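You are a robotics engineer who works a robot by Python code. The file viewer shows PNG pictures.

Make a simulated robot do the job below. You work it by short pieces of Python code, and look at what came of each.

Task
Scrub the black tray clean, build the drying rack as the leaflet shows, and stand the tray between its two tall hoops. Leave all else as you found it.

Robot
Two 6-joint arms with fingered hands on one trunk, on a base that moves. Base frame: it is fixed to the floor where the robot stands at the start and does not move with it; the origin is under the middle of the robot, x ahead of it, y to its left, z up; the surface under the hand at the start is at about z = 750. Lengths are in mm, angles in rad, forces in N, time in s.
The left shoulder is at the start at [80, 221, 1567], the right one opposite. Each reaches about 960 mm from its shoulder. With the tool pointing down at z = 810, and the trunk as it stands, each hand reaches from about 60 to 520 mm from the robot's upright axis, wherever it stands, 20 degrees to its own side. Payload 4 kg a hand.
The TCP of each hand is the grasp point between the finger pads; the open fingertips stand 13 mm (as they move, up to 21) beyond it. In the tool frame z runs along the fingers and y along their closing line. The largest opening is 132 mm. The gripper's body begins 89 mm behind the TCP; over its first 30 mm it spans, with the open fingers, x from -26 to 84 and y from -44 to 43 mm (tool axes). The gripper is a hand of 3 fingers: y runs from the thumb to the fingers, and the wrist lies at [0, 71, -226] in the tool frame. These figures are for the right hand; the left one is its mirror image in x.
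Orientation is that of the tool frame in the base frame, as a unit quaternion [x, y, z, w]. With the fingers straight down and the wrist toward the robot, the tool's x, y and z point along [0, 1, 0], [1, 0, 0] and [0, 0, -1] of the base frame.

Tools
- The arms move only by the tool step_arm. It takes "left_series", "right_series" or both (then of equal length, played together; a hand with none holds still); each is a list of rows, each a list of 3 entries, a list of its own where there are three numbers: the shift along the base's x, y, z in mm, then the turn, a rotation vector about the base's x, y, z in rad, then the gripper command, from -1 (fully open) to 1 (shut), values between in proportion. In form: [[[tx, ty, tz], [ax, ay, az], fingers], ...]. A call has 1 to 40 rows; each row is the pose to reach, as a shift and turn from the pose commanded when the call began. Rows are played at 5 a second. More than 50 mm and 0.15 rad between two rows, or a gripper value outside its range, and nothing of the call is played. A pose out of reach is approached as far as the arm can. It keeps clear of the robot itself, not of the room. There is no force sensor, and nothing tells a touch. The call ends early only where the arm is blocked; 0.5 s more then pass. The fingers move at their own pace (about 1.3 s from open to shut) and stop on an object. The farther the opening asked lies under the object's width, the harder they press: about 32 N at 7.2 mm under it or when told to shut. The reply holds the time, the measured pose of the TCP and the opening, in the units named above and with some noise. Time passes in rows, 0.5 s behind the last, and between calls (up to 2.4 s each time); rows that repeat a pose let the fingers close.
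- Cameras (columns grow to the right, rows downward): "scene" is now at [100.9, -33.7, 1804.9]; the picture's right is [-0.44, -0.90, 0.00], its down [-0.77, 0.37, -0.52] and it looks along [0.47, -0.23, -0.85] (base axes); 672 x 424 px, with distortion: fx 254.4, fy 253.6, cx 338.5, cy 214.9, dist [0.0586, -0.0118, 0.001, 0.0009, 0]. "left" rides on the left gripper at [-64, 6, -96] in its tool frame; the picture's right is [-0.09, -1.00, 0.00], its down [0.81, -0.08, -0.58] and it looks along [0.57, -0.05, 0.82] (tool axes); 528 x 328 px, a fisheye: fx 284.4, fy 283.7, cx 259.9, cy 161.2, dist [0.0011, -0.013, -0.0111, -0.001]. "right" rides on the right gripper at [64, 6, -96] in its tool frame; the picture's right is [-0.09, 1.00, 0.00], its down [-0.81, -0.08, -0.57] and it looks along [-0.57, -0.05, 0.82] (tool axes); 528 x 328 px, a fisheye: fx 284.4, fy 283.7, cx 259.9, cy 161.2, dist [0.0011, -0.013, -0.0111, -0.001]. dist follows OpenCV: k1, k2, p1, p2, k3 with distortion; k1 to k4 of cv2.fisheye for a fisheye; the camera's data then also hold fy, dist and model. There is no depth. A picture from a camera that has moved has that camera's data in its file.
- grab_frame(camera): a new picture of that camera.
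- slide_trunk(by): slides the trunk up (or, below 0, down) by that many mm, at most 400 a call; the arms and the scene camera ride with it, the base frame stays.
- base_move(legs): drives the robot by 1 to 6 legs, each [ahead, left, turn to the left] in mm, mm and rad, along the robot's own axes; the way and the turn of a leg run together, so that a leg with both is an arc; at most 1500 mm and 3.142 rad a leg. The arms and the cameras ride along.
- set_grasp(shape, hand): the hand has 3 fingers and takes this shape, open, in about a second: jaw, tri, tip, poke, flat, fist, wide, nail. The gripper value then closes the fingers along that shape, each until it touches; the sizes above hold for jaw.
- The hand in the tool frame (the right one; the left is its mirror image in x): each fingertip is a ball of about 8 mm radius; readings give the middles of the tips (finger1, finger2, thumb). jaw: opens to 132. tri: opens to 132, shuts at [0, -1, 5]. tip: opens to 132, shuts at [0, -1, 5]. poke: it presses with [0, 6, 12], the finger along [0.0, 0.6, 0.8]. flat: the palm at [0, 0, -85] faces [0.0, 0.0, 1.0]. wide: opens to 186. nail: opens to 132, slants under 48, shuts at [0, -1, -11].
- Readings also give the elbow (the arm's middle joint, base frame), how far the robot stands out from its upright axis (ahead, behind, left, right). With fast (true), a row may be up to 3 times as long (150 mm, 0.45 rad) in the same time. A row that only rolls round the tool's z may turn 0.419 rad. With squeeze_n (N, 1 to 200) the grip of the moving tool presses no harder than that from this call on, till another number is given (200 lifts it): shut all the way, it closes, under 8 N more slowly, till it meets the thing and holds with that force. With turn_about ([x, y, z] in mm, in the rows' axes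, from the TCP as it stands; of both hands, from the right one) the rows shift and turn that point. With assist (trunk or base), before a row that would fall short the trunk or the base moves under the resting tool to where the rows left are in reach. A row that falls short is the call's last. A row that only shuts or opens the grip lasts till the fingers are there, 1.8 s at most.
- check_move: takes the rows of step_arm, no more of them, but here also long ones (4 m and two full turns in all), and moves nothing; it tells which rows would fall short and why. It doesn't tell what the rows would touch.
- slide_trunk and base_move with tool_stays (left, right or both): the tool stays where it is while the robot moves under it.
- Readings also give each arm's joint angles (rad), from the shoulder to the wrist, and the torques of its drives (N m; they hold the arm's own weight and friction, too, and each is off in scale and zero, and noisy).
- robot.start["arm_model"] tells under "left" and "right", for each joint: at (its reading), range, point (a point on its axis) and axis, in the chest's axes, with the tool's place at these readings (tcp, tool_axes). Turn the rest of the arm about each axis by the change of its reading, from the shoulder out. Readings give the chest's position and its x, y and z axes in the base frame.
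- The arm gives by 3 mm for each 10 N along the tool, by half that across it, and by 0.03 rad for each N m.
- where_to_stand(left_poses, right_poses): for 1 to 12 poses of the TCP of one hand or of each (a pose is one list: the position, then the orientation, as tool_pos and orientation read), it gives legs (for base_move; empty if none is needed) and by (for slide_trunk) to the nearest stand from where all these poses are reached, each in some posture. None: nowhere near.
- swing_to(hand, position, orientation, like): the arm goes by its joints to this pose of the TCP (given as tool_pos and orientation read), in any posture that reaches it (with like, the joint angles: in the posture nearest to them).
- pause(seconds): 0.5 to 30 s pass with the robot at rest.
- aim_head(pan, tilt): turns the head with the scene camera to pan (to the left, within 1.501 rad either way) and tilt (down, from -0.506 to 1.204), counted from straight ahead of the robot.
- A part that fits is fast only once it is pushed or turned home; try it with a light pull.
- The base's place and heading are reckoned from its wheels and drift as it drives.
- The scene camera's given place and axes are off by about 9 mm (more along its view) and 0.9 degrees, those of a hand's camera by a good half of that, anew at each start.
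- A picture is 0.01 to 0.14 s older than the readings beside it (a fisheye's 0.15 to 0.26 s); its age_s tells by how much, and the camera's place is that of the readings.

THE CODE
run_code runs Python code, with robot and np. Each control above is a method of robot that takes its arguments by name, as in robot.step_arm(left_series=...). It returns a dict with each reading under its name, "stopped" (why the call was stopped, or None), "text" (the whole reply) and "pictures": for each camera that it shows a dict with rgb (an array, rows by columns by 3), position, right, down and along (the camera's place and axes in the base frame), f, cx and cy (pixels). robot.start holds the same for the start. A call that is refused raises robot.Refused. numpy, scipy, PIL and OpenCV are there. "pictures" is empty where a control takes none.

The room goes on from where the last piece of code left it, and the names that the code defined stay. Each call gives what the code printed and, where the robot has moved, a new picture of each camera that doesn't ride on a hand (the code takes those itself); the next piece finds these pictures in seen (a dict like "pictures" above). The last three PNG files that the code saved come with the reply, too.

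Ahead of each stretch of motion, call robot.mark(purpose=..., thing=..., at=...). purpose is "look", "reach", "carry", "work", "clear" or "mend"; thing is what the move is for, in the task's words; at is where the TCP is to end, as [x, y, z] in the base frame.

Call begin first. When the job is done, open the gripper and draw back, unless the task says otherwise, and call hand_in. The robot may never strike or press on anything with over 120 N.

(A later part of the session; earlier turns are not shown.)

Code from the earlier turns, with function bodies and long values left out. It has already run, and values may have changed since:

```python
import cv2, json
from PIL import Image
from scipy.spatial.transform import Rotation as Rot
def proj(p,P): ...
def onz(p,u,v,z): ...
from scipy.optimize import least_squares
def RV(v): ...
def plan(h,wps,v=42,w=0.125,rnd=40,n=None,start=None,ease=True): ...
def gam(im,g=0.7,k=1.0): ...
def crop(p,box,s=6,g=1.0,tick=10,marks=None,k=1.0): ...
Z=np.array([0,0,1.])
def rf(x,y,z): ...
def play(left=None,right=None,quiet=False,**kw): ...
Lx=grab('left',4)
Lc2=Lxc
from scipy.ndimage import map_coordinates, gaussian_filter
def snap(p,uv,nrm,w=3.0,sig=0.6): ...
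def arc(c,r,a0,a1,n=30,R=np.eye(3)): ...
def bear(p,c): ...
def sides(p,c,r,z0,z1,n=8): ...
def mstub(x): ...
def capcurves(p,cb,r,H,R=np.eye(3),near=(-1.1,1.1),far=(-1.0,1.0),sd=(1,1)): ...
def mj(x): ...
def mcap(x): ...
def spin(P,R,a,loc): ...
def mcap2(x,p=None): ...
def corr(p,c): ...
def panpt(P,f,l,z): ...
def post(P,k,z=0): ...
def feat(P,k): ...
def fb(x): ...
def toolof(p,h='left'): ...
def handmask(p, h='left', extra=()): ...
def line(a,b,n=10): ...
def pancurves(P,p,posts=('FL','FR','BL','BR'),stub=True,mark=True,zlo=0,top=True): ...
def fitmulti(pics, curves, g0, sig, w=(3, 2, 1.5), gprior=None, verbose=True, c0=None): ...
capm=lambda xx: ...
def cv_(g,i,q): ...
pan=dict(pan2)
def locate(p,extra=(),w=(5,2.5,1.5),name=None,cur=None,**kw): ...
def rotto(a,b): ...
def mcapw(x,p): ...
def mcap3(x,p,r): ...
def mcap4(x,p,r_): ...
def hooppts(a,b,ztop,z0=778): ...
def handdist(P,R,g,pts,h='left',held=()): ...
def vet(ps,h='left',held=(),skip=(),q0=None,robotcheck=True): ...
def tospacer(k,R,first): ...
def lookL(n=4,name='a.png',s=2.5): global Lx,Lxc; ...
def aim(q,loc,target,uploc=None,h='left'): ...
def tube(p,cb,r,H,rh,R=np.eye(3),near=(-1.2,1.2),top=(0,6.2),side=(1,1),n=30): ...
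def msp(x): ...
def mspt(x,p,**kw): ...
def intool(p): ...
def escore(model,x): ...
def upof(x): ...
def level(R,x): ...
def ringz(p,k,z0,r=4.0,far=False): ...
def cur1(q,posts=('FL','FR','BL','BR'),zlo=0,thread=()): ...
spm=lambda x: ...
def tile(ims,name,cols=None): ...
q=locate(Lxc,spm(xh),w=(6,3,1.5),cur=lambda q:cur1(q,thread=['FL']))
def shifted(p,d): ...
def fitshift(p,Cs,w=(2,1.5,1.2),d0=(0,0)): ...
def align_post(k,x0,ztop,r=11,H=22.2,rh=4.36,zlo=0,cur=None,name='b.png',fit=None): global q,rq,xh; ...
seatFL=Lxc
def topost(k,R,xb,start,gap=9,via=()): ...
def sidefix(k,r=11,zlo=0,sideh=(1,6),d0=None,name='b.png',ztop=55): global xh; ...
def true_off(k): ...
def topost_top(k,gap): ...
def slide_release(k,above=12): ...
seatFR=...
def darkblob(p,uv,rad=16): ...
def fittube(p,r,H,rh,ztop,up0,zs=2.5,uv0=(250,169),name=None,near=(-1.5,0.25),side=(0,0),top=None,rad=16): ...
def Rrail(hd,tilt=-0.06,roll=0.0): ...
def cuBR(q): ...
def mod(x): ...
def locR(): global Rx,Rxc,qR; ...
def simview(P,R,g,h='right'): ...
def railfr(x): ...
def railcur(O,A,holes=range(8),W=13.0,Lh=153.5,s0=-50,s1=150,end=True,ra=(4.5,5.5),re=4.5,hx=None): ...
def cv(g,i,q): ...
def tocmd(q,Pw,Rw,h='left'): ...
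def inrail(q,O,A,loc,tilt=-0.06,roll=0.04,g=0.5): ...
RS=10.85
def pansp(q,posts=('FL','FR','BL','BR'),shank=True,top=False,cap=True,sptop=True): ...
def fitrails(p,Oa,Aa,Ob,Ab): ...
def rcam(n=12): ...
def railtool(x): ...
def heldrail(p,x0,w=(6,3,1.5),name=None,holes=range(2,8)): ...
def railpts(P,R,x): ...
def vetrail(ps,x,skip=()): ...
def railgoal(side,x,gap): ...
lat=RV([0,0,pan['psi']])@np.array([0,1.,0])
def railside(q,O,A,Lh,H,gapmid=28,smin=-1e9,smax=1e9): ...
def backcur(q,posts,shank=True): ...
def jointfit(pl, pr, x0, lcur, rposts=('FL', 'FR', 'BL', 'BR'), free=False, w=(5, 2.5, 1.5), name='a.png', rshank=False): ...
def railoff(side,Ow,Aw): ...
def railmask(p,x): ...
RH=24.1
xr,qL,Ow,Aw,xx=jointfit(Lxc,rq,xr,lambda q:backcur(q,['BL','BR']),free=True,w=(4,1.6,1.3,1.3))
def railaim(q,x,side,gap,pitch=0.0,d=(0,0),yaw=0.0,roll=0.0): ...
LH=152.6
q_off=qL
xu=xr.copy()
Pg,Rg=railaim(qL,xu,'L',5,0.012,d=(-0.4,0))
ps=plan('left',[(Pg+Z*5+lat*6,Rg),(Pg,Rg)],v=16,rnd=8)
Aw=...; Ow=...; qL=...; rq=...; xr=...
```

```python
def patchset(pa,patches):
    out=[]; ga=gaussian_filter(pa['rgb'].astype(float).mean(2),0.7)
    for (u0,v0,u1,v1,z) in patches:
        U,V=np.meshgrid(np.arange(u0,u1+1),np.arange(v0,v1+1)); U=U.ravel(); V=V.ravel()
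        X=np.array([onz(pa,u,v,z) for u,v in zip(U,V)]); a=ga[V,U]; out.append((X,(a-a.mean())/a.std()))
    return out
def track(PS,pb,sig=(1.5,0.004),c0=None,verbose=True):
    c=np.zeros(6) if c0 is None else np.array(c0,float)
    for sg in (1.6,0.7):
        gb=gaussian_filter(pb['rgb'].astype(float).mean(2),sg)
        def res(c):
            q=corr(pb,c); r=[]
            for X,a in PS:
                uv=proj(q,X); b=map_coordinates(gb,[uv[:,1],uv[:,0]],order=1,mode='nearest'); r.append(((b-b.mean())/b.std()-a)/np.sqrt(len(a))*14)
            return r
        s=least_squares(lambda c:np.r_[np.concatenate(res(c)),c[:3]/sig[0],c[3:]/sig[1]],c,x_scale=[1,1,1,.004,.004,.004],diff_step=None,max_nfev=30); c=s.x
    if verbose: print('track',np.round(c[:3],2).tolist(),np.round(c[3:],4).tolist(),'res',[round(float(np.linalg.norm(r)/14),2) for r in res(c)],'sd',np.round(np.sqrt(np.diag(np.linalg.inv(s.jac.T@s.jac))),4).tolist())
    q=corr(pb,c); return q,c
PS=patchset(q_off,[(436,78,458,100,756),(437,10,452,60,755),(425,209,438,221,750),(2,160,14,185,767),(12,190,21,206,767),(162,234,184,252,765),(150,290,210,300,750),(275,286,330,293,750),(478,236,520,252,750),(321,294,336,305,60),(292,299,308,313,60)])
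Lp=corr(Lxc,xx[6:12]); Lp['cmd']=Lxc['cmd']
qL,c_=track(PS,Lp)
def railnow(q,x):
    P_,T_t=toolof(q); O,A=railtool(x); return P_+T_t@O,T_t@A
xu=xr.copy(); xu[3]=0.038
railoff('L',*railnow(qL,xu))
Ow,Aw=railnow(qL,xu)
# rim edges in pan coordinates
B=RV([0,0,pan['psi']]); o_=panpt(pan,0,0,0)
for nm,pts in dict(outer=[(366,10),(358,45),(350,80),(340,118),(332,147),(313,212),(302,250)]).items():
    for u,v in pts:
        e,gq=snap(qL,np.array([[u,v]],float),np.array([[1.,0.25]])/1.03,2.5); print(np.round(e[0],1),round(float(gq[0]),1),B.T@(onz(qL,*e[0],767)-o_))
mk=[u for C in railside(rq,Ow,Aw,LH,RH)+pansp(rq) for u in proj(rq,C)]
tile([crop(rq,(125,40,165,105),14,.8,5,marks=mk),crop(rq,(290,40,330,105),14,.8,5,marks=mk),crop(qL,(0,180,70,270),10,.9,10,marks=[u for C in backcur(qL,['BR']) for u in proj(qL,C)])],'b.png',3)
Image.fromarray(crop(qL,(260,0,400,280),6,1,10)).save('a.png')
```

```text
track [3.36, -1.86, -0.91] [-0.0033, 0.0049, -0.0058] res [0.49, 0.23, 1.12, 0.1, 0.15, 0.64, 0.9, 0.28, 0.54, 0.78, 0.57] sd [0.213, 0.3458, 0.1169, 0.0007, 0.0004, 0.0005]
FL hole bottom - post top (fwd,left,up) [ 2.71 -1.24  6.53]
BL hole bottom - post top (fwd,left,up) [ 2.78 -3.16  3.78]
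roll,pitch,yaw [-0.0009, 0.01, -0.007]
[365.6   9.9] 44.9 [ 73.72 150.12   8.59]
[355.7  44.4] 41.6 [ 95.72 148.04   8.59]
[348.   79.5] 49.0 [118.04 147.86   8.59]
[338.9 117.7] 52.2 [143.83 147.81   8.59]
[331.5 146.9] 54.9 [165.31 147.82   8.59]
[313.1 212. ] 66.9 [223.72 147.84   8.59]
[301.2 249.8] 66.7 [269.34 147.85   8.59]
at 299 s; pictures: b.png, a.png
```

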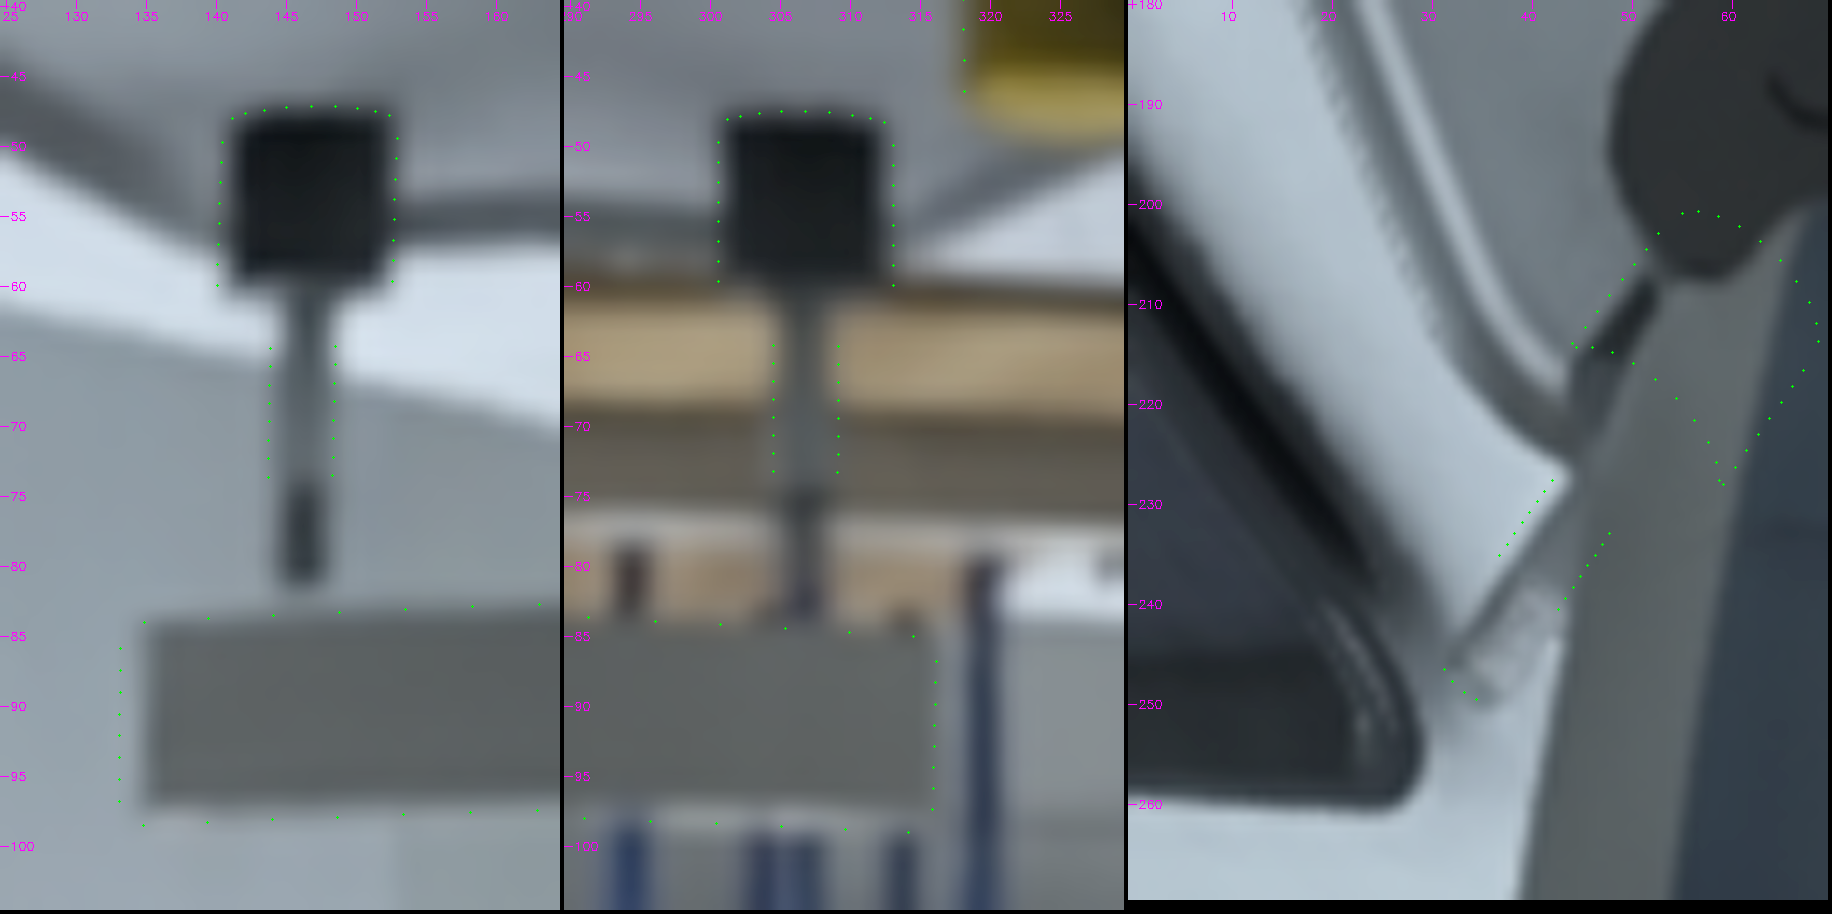

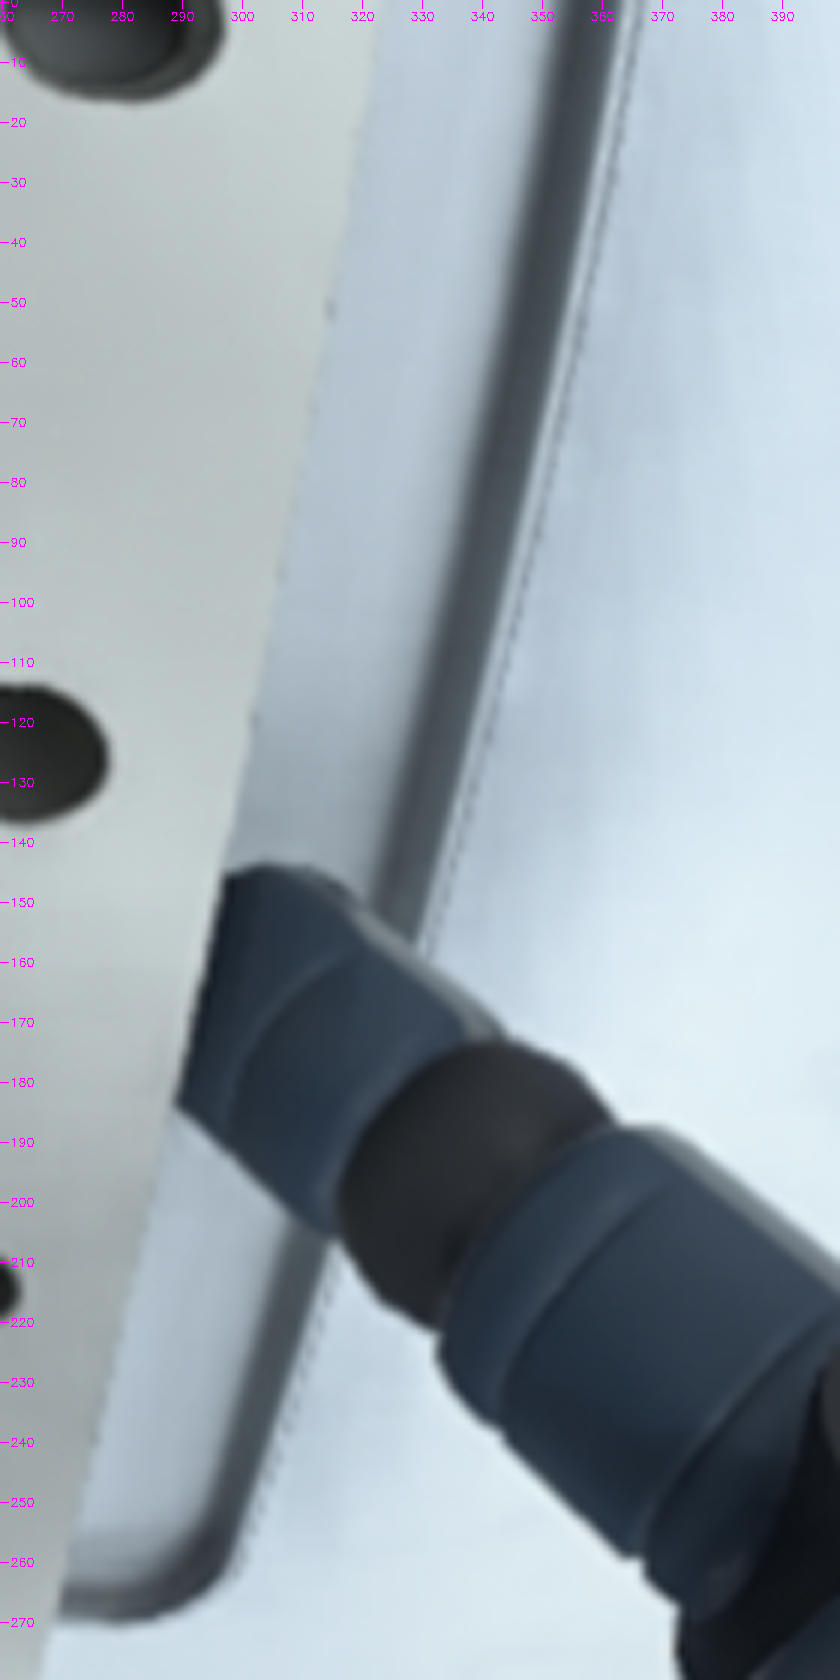

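```python
seenp={}
def walk(n,o,d=0):
    if isinstance(o,dict) and 'rgb' in o and 'position' in o:
        if o['rgb'].shape[1]==528: seenp.setdefault(id(o['rgb']),(n,o))
    elif d<2 and isinstance(o,(list,tuple)) and len(o)<30:
        for i,x in enumerate(o): walk(f'{n}[{i}]',x,d+1)
    elif d<2 and isinstance(o,dict) and len(o)<30:
        for k,x in o.items(): walk(f'{n}[{k!r}]',x,d+1)
for n,o in list(globals().items()):
    if n not in ('seenp',): walk(n,o)
L_=[(n,o) for n,o in seenp.values() if 'r' in o and o['r'] and o['r']['t']>150]
for n,o in L_: print(n,o.get('cam'),o['r']['t'],np.round(o['position']))
ims=[]
for n,o in L_:
    im=np.ascontiguousarray(gam(o['rgb'],.8)); cv2.putText(im,n,(5,20),0,.7,(255,0,255),2); ims.append(im)
tile(ims[:24],'a.png',4)
```

```text
q left 272.6 [929.  57. 910.]
qL left 299.3 [795. 217. 933.]
qR right 287.2 [834.  -9. 865.]
Rc right 156.0 [ 676. -545.  915.]
p6 left 195.4 [632. 125. 883.]
Rx right 293.5 [ 770. -252.  862.]
L8_ left 156.0 [ 770. -287.  951.]
Lprev left 161.9 [ 754. -373. 1218.]
pc right 181.9 [ 765. -285.  885.]
Lhi left 181.9 [ 681.  387. 1053.]
Lc1 left 184.6 [743. 354. 911.]
Rc1 right 184.6 [ 763. -284.  887.]
r_ right 281.2 [ 762. -284.  887.]
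capG left 187.2 [754. 355. 868.]
Lc2 left 189.9 [638. 106. 922.]
Rc2 right 189.9 [ 763. -284.  887.]
Lc3 left 191.4 [635. 111. 870.]
Rc3 right 191.4 [ 763. -284.  887.]
Lc4 left 193.0 [632. 123. 863.]
Rc4 right 193.0 [ 763. -285.  887.]
Lc5 left 194.9 [632. 126. 885.]
Rc5 right 194.9 [ 763. -285.  887.]
tc7 left 196.5 [-65.   3. -91.]
tc8 left 198.0 [-65.   3. -91.]
Rx12 right 200.3 [ 770. -282.  879.]
rq right 299.3 [ 764. -260.  861.]
capL left 200.3 [635. 124. 888.]
capR right 200.3 [ 762. -284.  887.]
rq2 right 202.3 [ 762. -284.  887.]
rq3 right 206.8 [ 762. -284.  887.]
spL left 211.3 [519. 705. 910.]
t_ left 214.5 [-65.   3. -91.]
seatFL left 225.9 [648. 221. 878.]
seatFR left 242.3 [613.   8. 886.]
sp1L left 263.7 [528. 542. 859.]
r2 right 281.2 [ 762. -284.  887.]
Lx0 left 298.0 [797. 246. 949.]
q_off left 298.0 [796. 249. 945.]
at 299 s; pictures: a.png
```

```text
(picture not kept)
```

```python
qBR=q
def rimcur(a,zr,b,which='LRB',f0=-10,f1=285,n=40):
    o=[]
    if 'L' in which: o.append(line(panpt(pan,f0,a,zr),panpt(pan,f1,a,zr),n))
    if 'R' in which: o.append(line(panpt(pan,f0,-a,zr),panpt(pan,f1,-a,zr),n))
    if 'B' in which: o.append(line(panpt(pan,b,-a+25,zr),panpt(pan,b,a-25,zr),n))
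    return o
print(pan)
ims=[]
for n,p in (('qBR',qBR),('seatFL',seatFL),('seatFR',seatFR),('Lc2',Lc2),('off',q_off),('now',qL)):
    ims.append(crop(p,(0,0,528,328),1.87,.9,20,marks=[u for C in rimcur(147.85,8.6,300)+pancurves(pan,p,stub=False,mark=False) for u in proj(p,C)]))
tile(ims,'a.png',2)
```

```text
{'cx': np.float64(696.2283738626381), 'cy': np.float64(138.06726820380885), 'psi': np.float64(-0.19318265308933644), 'z0': np.float64(758.4053125375126), 'w': np.float64(99.88115101648627), 'L': np.float64(274.7087379613842), 'h': 58.5, 's': np.float64(-0.035274294601910006), 'hs': np.float64(6.309143196334606), 'b': np.float64(-26.359499601677165), 'Lb': np.float64(54.88719028123322), 'zb': np.float64(9.84372860397787), 'tb': 2.3, 'rp': np.float64(3.9257347924348256), 'rs': np.float64(7.7785494012461935), 'zt': 45.9}
at 299 s; pictures: a.png
```

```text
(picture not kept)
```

```python
def lift_edge(p,pts,z,n=14,w=2.5,straight=True):
    pts=np.array(pts,float); s=np.r_[0,np.cumsum(np.linalg.norm(np.diff(pts,axis=0),axis=1))]; t=np.linspace(0,s[-1],n)
    uv=np.c_[np.interp(t,s,pts[:,0]),np.interp(t,s,pts[:,1])]
    for it in range(2):
        tg=np.gradient(uv,axis=0); tg/=np.linalg.norm(tg,axis=1)[:,None]; e,g=snap(p,uv,np.c_[tg[:,1],-tg[:,0]],w if it==0 else 1.5)
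        X=np.array([onz(p,u,v,z) for u,v in e])
        if straight:
            m=X.mean(0); d=np.linalg.svd(X-m)[2][0]; X=m+np.outer((X-m)@d,d)
        uv=proj(p,X)
    return X
tile([crop(q_off,(400,0,528,128),7,.9,10),crop(qL,(400,0,528,128),7,.9,10),crop(q_off,(0,130,128,290),6,.9,10),crop(qL,(0,130,128,290),6,.9,10)],'a.png',2)
tile([crop(q_off,(410,195,450,235),12,1.5,10),crop(qL,(445,208,485,248),12,1.5,10)],'b.png',2)
```

```text
at 299 s; pictures: a.png, b.png
```

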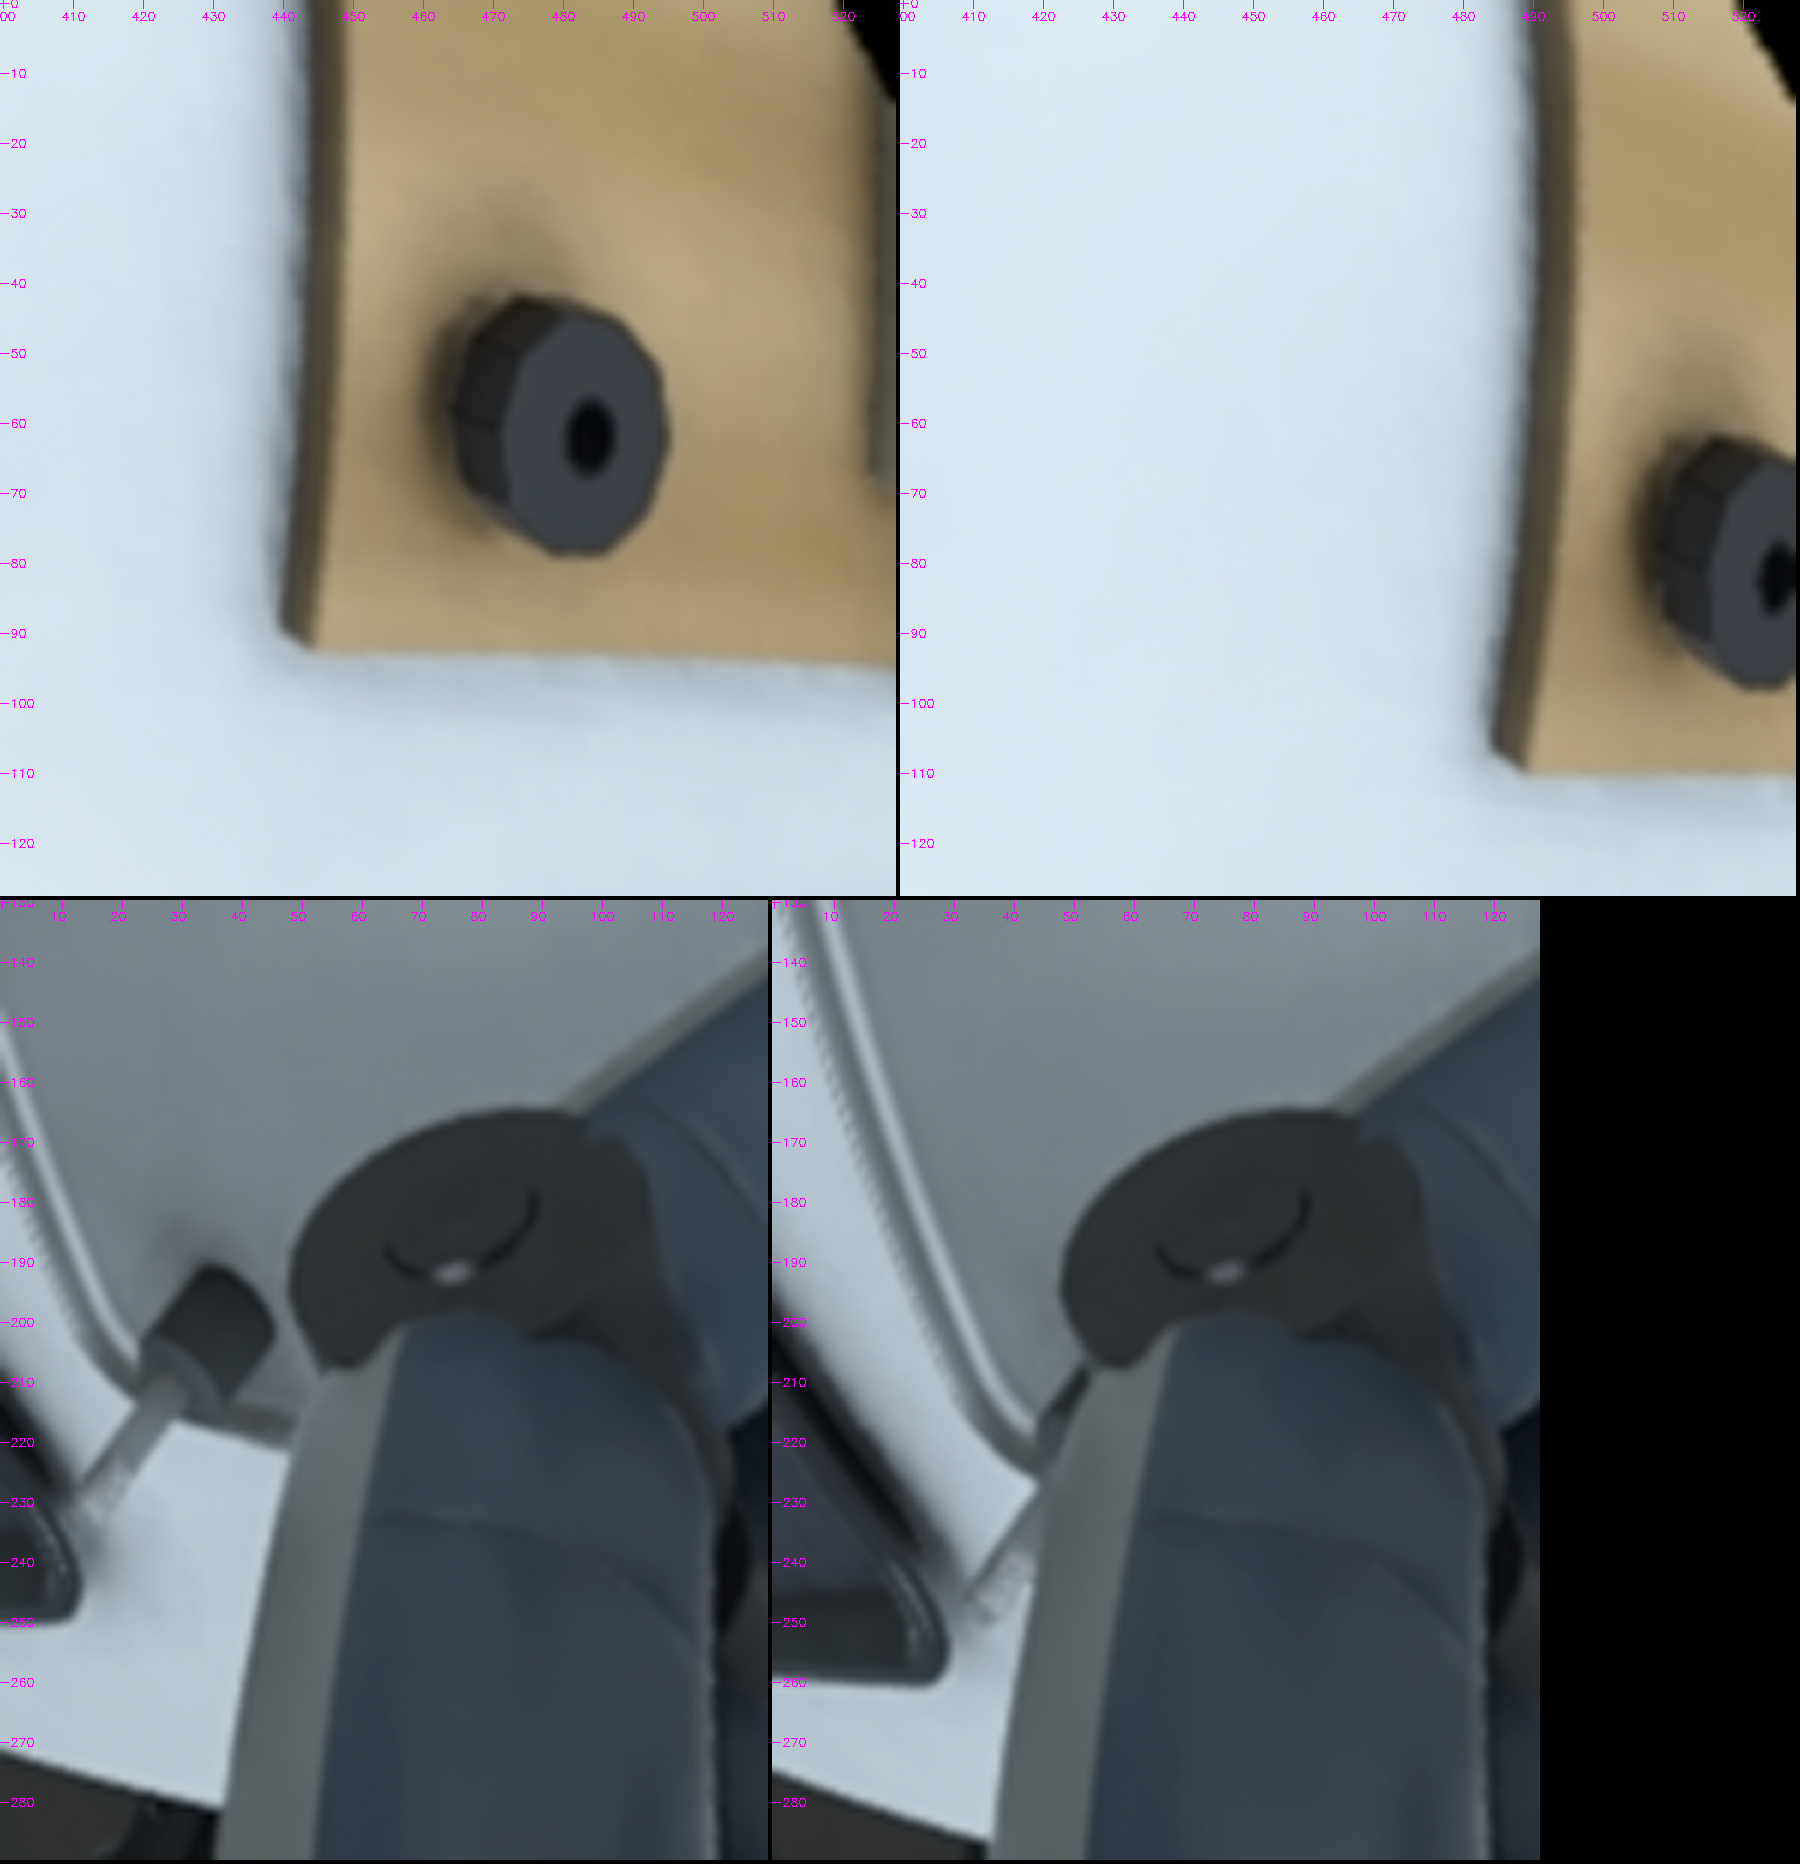

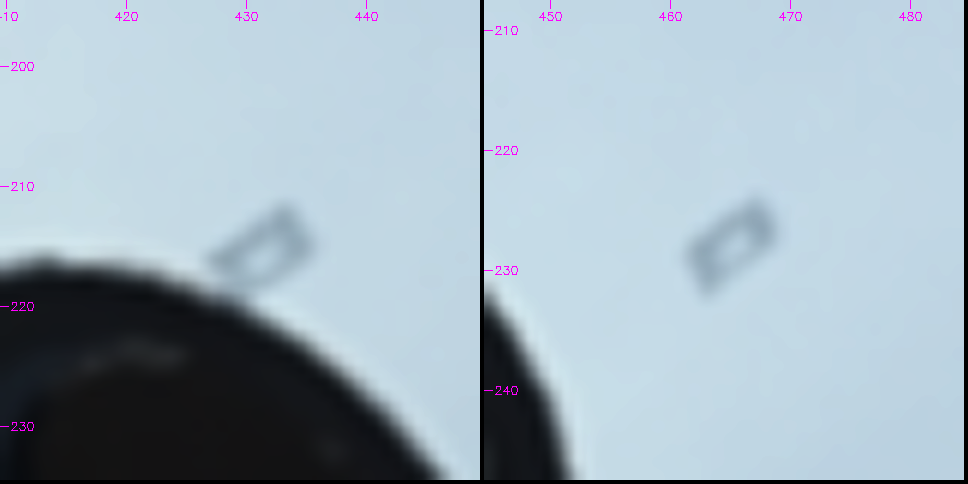

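```python
_rs=railside
def railside(q,O,A,Lh,H,gapmid=28,ends=(1,)):
    return _rs(q,O,A,Lh,H,gapmid)[:4]+[O+line([s*Lh,-12.95,-H+3],[s*Lh,-12.95,-3],8)@A.T for s in ends]
def railmask(p,x): return np.zeros(p['rgb'].shape[:2],bool)
for dz in (0,2.5,-2.5):
    E=[lift_edge(q_off,[(448.8,8),(448.7,30),(447.3,60),(444.8,88)],759.5+dz,w=1.5),lift_edge(q_off,[(449,92.7),(480,93),(495,93.5)],759.5+dz,w=2),
       lift_edge(q_off,[(150,294.6),(180,295.5),(205,295.5)],751+dz),lift_edge(q_off,[(270,292),(300,289),(335,284.5)],751+dz),lift_edge(q_off,[(455,257),(478,249),(490,244.5)],751+dz),
       lift_edge(q_off,[(3,272),(18,276.5),(24,278)],751+dz,n=8),lift_edge(q_off,[(157,244),(175,246.5),(188,248.2)],768+dz,n=8,w=1.5),
       lift_edge(q_off,[(2,152),(7,168),(13,185),(17.5,196)],765+dz,w=1.5),lift_edge(q_off,[(1,249.8),(9,250),(12.5,247),(13,242)],773+dz,n=10,w=1.5,straight=False)]
    kc=onz(q_off,483.9,62,773.5+dz); E.append(arc(kc,3.9,2.6,6.2,8)) if False else None
    cbr=post(pan,'BR')
    def lcur(q):
        b=bear(q,cbr); o=list(E)
        for s in sides(q,cbr,4.0,cbr[2]+37,cbr[2]+45,6):
            if proj(q,s)[0,0]<proj(q,cbr+Z*37)[0,0]: o.append(s)
        return o
    xr_,qL2,Ow,Aw,xx2=jointfit(Lp,rq,xr,lcur,w=(5,2.5,1.5),name='a.png' if dz==0 else None); railoff('L',*railnow(qL2,np.r_[xr_[:3],0.038,xr_[4:]]))
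    print('  mark',proj(qL2,onz(q_off,431.2,215.6,751+dz))[0]-[465.1,228.1],'knob',proj(qL2,kc)[0]-[524.7,82.2])
    ys=[]
    for u,v in [(356,45),(348,80),(339,118),(331.5,147),(313,212),(301,250)]:
        e,gq=snap(qL2,np.array([[u,v]],float),np.array([[1.,0.25]])/1.03,1.5); ys.append((B.T@(onz(qL2,*e[0],767)-o_))[:2])
    ys=np.array(ys); print('  rim',np.round(ys[:,1],2),'slope',np.polyfit(ys[:,0],ys[:,1],1)[0].round(4))
    if dz==0: qkeep=qL2; Image.fromarray(crop(qL2,(0,0,528,328),3.5,.9,20,marks=[u for C in lcur(qL2) for u in proj(qL2,C)])).save('b.png')
```

```text
rms 0.67 n [147, 112, 192] rail [-0.86, -0.37, -7.78] [0.0619, 0.0506, 0.0233] corrL [-0.73, 5.09, -1.04] [-0.0039, 0.0001, -0.0057] L,H [152.69, 24.12]
FL hole bottom - post top (fwd,left,up) [-1.98  4.72  5.66]
BL hole bottom - post top (fwd,left,up) [-1.9   2.98  4.61]
roll,pitch,yaw [-0.0006, 0.0038, -0.0063]
  mark [-4.29  0.49] knob [-4.69 -1.23]
  rim [153.95 153.87 153.91 153.94 154.11 154.15] slope 0.0015
rms 0.68 n [147, 112, 192] rail [-0.85, -0.37, -7.77] [0.0667, 0.0506, 0.0231] corrL [-0.68, 5.55, -0.93] [-0.0041, -0.0, -0.006] L,H [152.69, 24.12]
FL hole bottom - post top (fwd,left,up) [-1.99  5.17  5.75]
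BL hole bottom - post top (fwd,left,up) [-1.91  3.4   4.75]
roll,pitch,yaw [-0.0007, 0.0036, -0.0064]
  mark [-4.29  0.51] knob [-4.64 -1.23]
  rim [154.42 154.33 154.37 154.4  154.56 154.59] slope 0.0014
rms 0.65 n [146, 112, 192] rail [-0.85, -0.37, -7.76] [0.0608, 0.0508, 0.0232] corrL [-0.79, 4.66, -1.16] [-0.0037, 0.0002, -0.0056] L,H [152.69, 24.1]
FL hole bottom - post top (fwd,left,up) [-1.96  4.27  5.51]
BL hole bottom - post top (fwd,left,up) [-1.87  2.6   4.49]
roll,pitch,yaw [-0.0004, 0.0037, -0.0061]
  mark [-4.3   0.48] knob [-4.75 -1.23]
  rim [153.51 153.43 153.48 153.51 153.68 153.73] slope 0.0017
at 299 s; pictures: a.png, b.png
```

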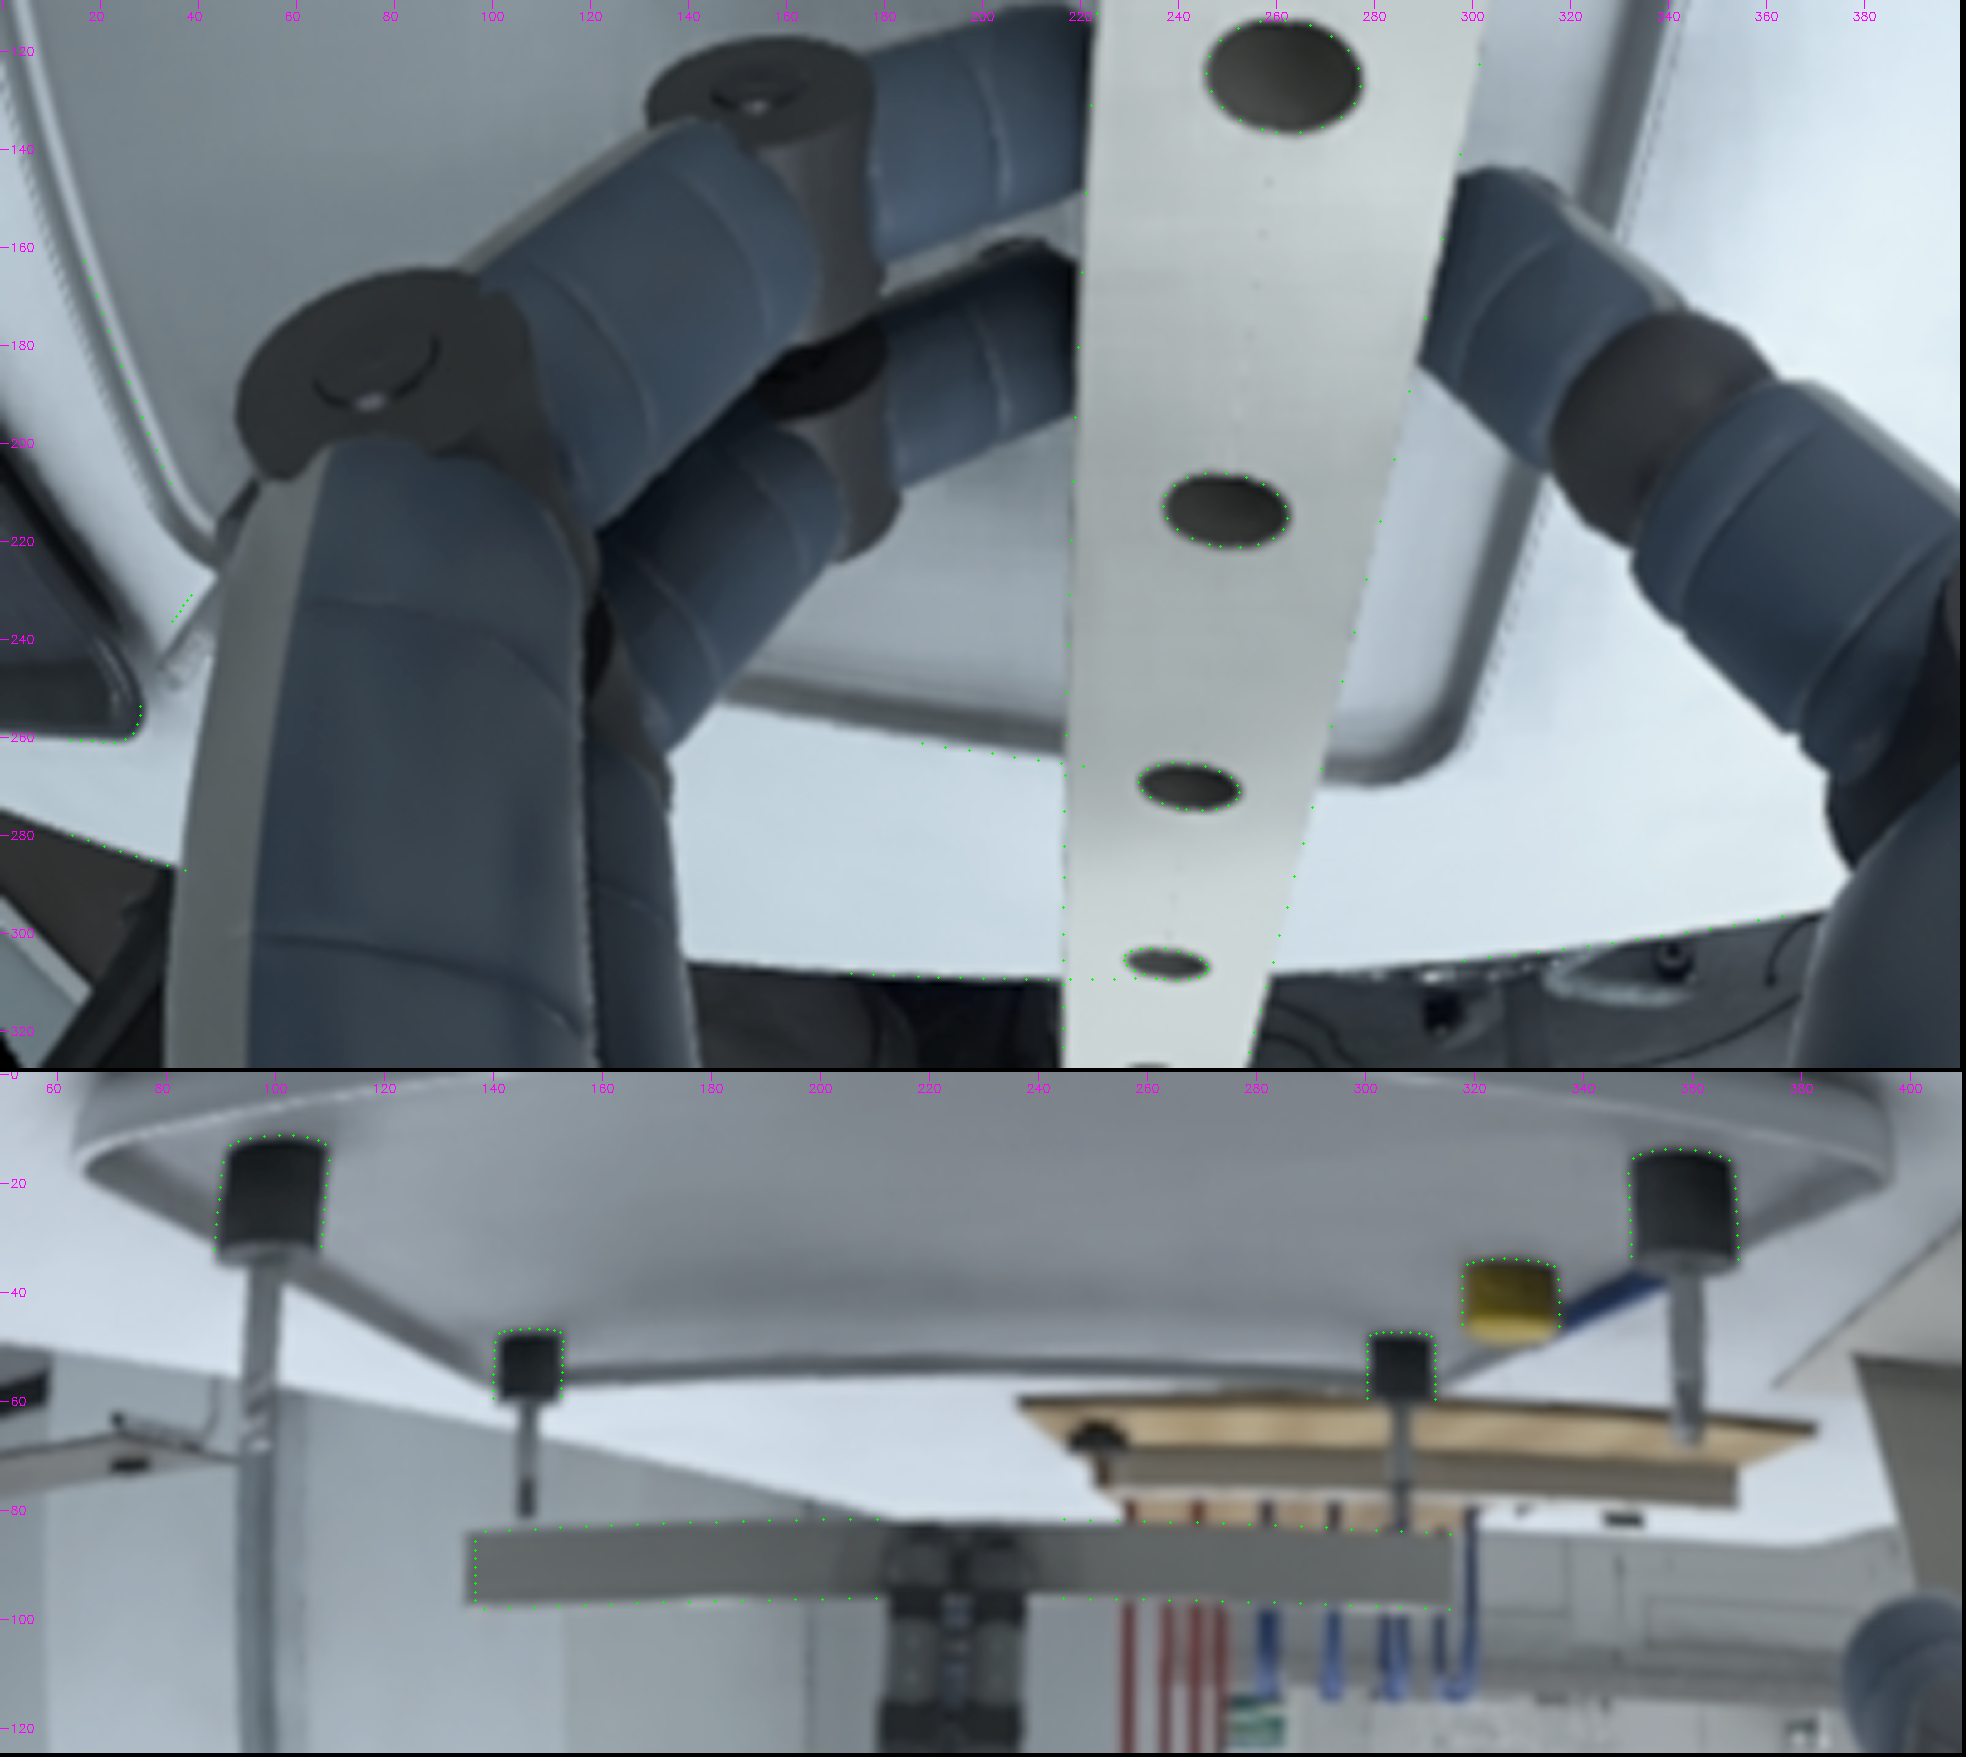

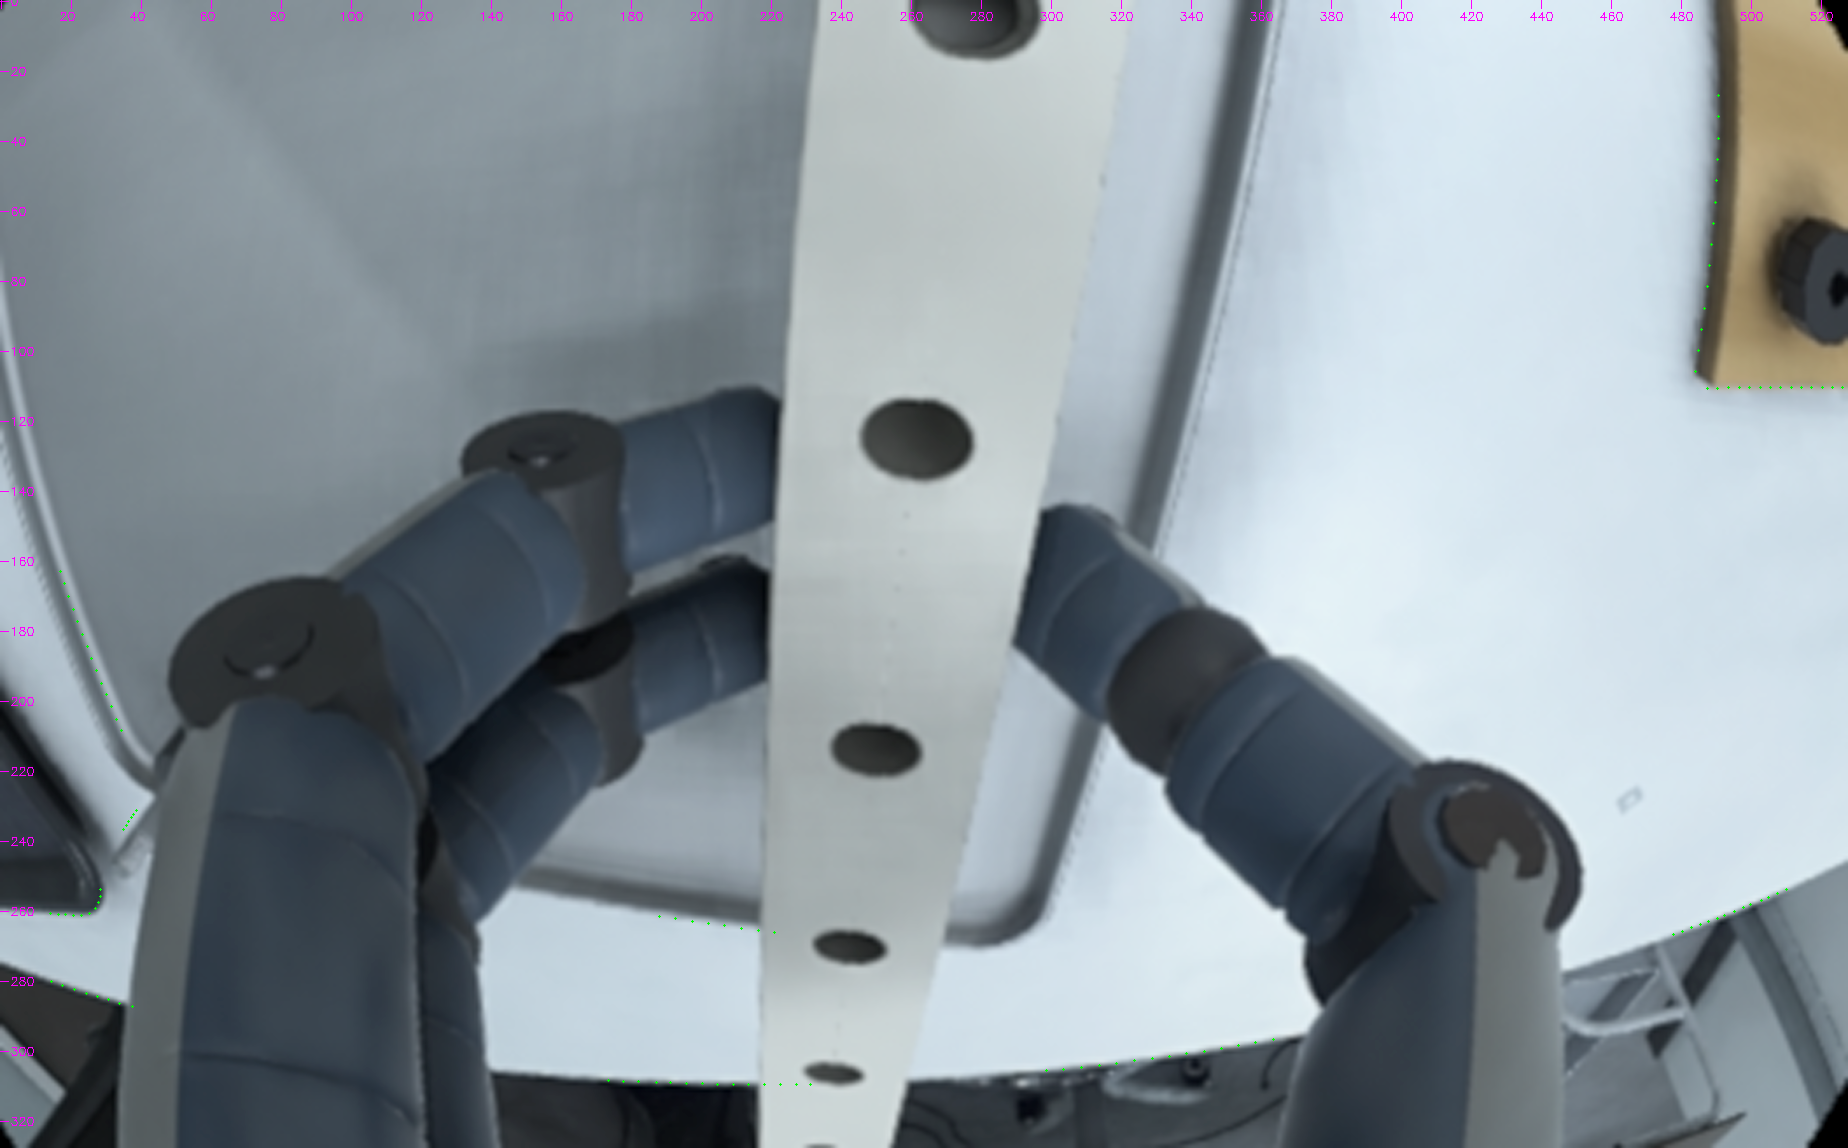

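```python
def ptfit(p,XS,UV,sig=(1.5,0.004),spx=0.4):
    f=lambda c:np.r_[((proj(corr(p,c),np.array(XS))-np.array(UV))/spx).ravel(),c[:3]/sig[0],c[3:]/sig[1]]
    s=least_squares(f,np.zeros(6),x_scale=[1,1,1,.004,.004,.004]); print('ptfit',np.round(s.x[:3],2).tolist(),np.round(s.x[3:],4).tolist(),np.round(s.fun[:-6]*spx,1).tolist()); q=corr(p,s.x); return q
def rimslope(q,pts,z=767):
    ys=[]
    for u,v in pts:
        e,gq=snap(q,np.array([[u,v]],float),np.array([[1.,0.25]])/1.03,1.5); ys.append((B.T@(onz(q,*e[0],z)-o_))[:2])
    ys=np.array(ys); print('  rim',np.round(ys[:,1],2),'slope',np.polyfit(ys[:,0],ys[:,1],1)[0].round(4))
for dz in (0,2.5,-2.5):
    XS=[onz(q_off,431.2,215.6,751+dz),onz(q_off,483.9,62,773.5+dz),onz(q_off,444.5,92.6,759.5+dz),onz(q_off,12.8,232.5,817)]
    q1=ptfit(Lp,XS,[(465.1,228.1),(524.7,82.2),(489.3,109.8),(34.5,248)]); railoff('L',*railnow(q1,xu))
    E=[lift_edge(q_off,[(448.8,8),(448.7,30),(447.3,60),(444.8,88)],759.5+dz,w=1.5),lift_edge(q_off,[(449,92.7),(480,93),(485,93.2)],759.5+dz,w=2),
       lift_edge(q_off,[(150,294.6),(180,295.5)],751+dz),lift_edge(q_off,[(270,292),(300,289),(335,284.5)],751+dz),lift_edge(q_off,[(455,257),(478,249),(490,244.5)],751+dz),
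       lift_edge(q_off,[(3,272),(18,276.5)],751+dz,n=8),lift_edge(q_off,[(157,244),(175,246.5)],768+dz,n=8,w=1.5),
       lift_edge(q_off,[(2,152),(7,168),(13,185),(17.5,196)],765+dz,w=1.5),lift_edge(q_off,[(1,249.8),(9,250),(12.5,247),(13,242)],773+dz,n=10,w=1.5,straight=False)]
    xr_,qL2,Ow,Aw,xx2=jointfit(q1,rq,xr,lcur,w=(2,1.5,1.3),name=None); railoff('L',*railnow(qL2,np.r_[xr_[:3],0.038,xr_[4:]]))
    print('  mark',proj(qL2,XS[0])[0]-[465.1,228.1],'knob',proj(qL2,XS[1])[0]-[524.7,82.2]); rimslope(qL2,[(356,45),(348,80),(339,118),(331.5,147),(313,212),(301,250)])
    if dz==0: qkeep=qL2; xkeep=xr_; Image.fromarray(crop(qL2,(0,0,528,328),3.5,.9,20,marks=[u for C in lcur(qL2) for u in proj(qL2,C)])).save('b.png')
```

```text
ptfit [-0.07, -1.89, -0.8] [-0.0055, 0.0004, -0.0026] [0.1, -0.2, -0.1, -0.2, -0.1, 0.4, -0.1, -0.0]
FL hole bottom - post top (fwd,left,up) [-0.13 -2.32  6.26]
BL hole bottom - post top (fwd,left,up) [-0.04 -3.37  4.84]
roll,pitch,yaw [-0.0023, 0.0052, -0.0038]
rms 0.4 n [146, 116, 192] rail [-0.96, -0.37, -7.95] [0.0498, 0.049, 0.0234] corrL [0.21, 0.06, -0.72] [0.0022, -0.0008, 0.0004] L,H [152.6, 24.05]
FL hole bottom - post top (fwd,left,up) [ 0.11 -2.06  5.55]
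BL hole bottom - post top (fwd,left,up) [ 0.2  -2.89  4.19]
roll,pitch,yaw [0.0001, 0.005, -0.003]
  mark [-0.16 -0.3 ] knob [-0.11 -0.5 ]
  rim [147.36 147.36 147.5  147.61 147.99 148.2 ] slope 0.0052
ptfit [-0.1, -1.62, -0.58] [-0.0051, 0.0005, -0.003] [0.1, -0.3, -0.1, -0.2, -0.1, 0.5, -0.2, -0.0]
FL hole bottom - post top (fwd,left,up) [-0.24 -1.99  6.5 ]
BL hole bottom - post top (fwd,left,up) [-0.15 -3.14  5.02]
roll,pitch,yaw [-0.0019, 0.0054, -0.0042]
rms 0.41 n [146, 116, 192] rail [-0.96, -0.37, -7.94] [0.0538, 0.0489, 0.0234] corrL [0.29, 0.12, -0.77] [0.002, -0.001, 0.0007] L,H [152.61, 24.07]
FL hole bottom - post top (fwd,left,up) [ 0.09 -1.72  5.73]
BL hole bottom - post top (fwd,left,up) [ 0.18 -2.56  4.33]
roll,pitch,yaw [0.0002, 0.0051, -0.0031]
  mark [-0.11 -0.33] knob [-0.04 -0.48]
  rim [147.77 147.77 147.91 148.01 148.38 148.59] slope 0.0051
ptfit [-0.03, -2.16, -1.02] [-0.0059, 0.0002, -0.0022] [0.0, -0.2, -0.1, -0.3, -0.1, 0.4, -0.1, -0.0]
FL hole bottom - post top (fwd,left,up) [-0.02 -2.65  6.02]
BL hole bottom - post top (fwd,left,up) [ 0.07 -3.6   4.66]
roll,pitch,yaw [-0.0026, 0.005, -0.0035]
rms 0.4 n [146, 116, 192] rail [-0.97, -0.38, -7.97] [0.0466, 0.0488, 0.0235] corrL [0.18, -0.07, -0.63] [0.0026, -0.0005, 0.0003] L,H [152.59, 24.04]
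FL hole bottom - post top (fwd,left,up) [ 0.16 -2.48  5.47]
BL hole bottom - post top (fwd,left,up) [ 0.25 -3.26  4.02]
roll,pitch,yaw [-0.0, 0.0053, -0.0028]
  mark [-0.19 -0.27] knob [-0.17 -0.52]
  rim [146.91 146.91 147.05 147.16 147.56 147.77] slope 0.0054
at 299 s; pictures: b.png
```

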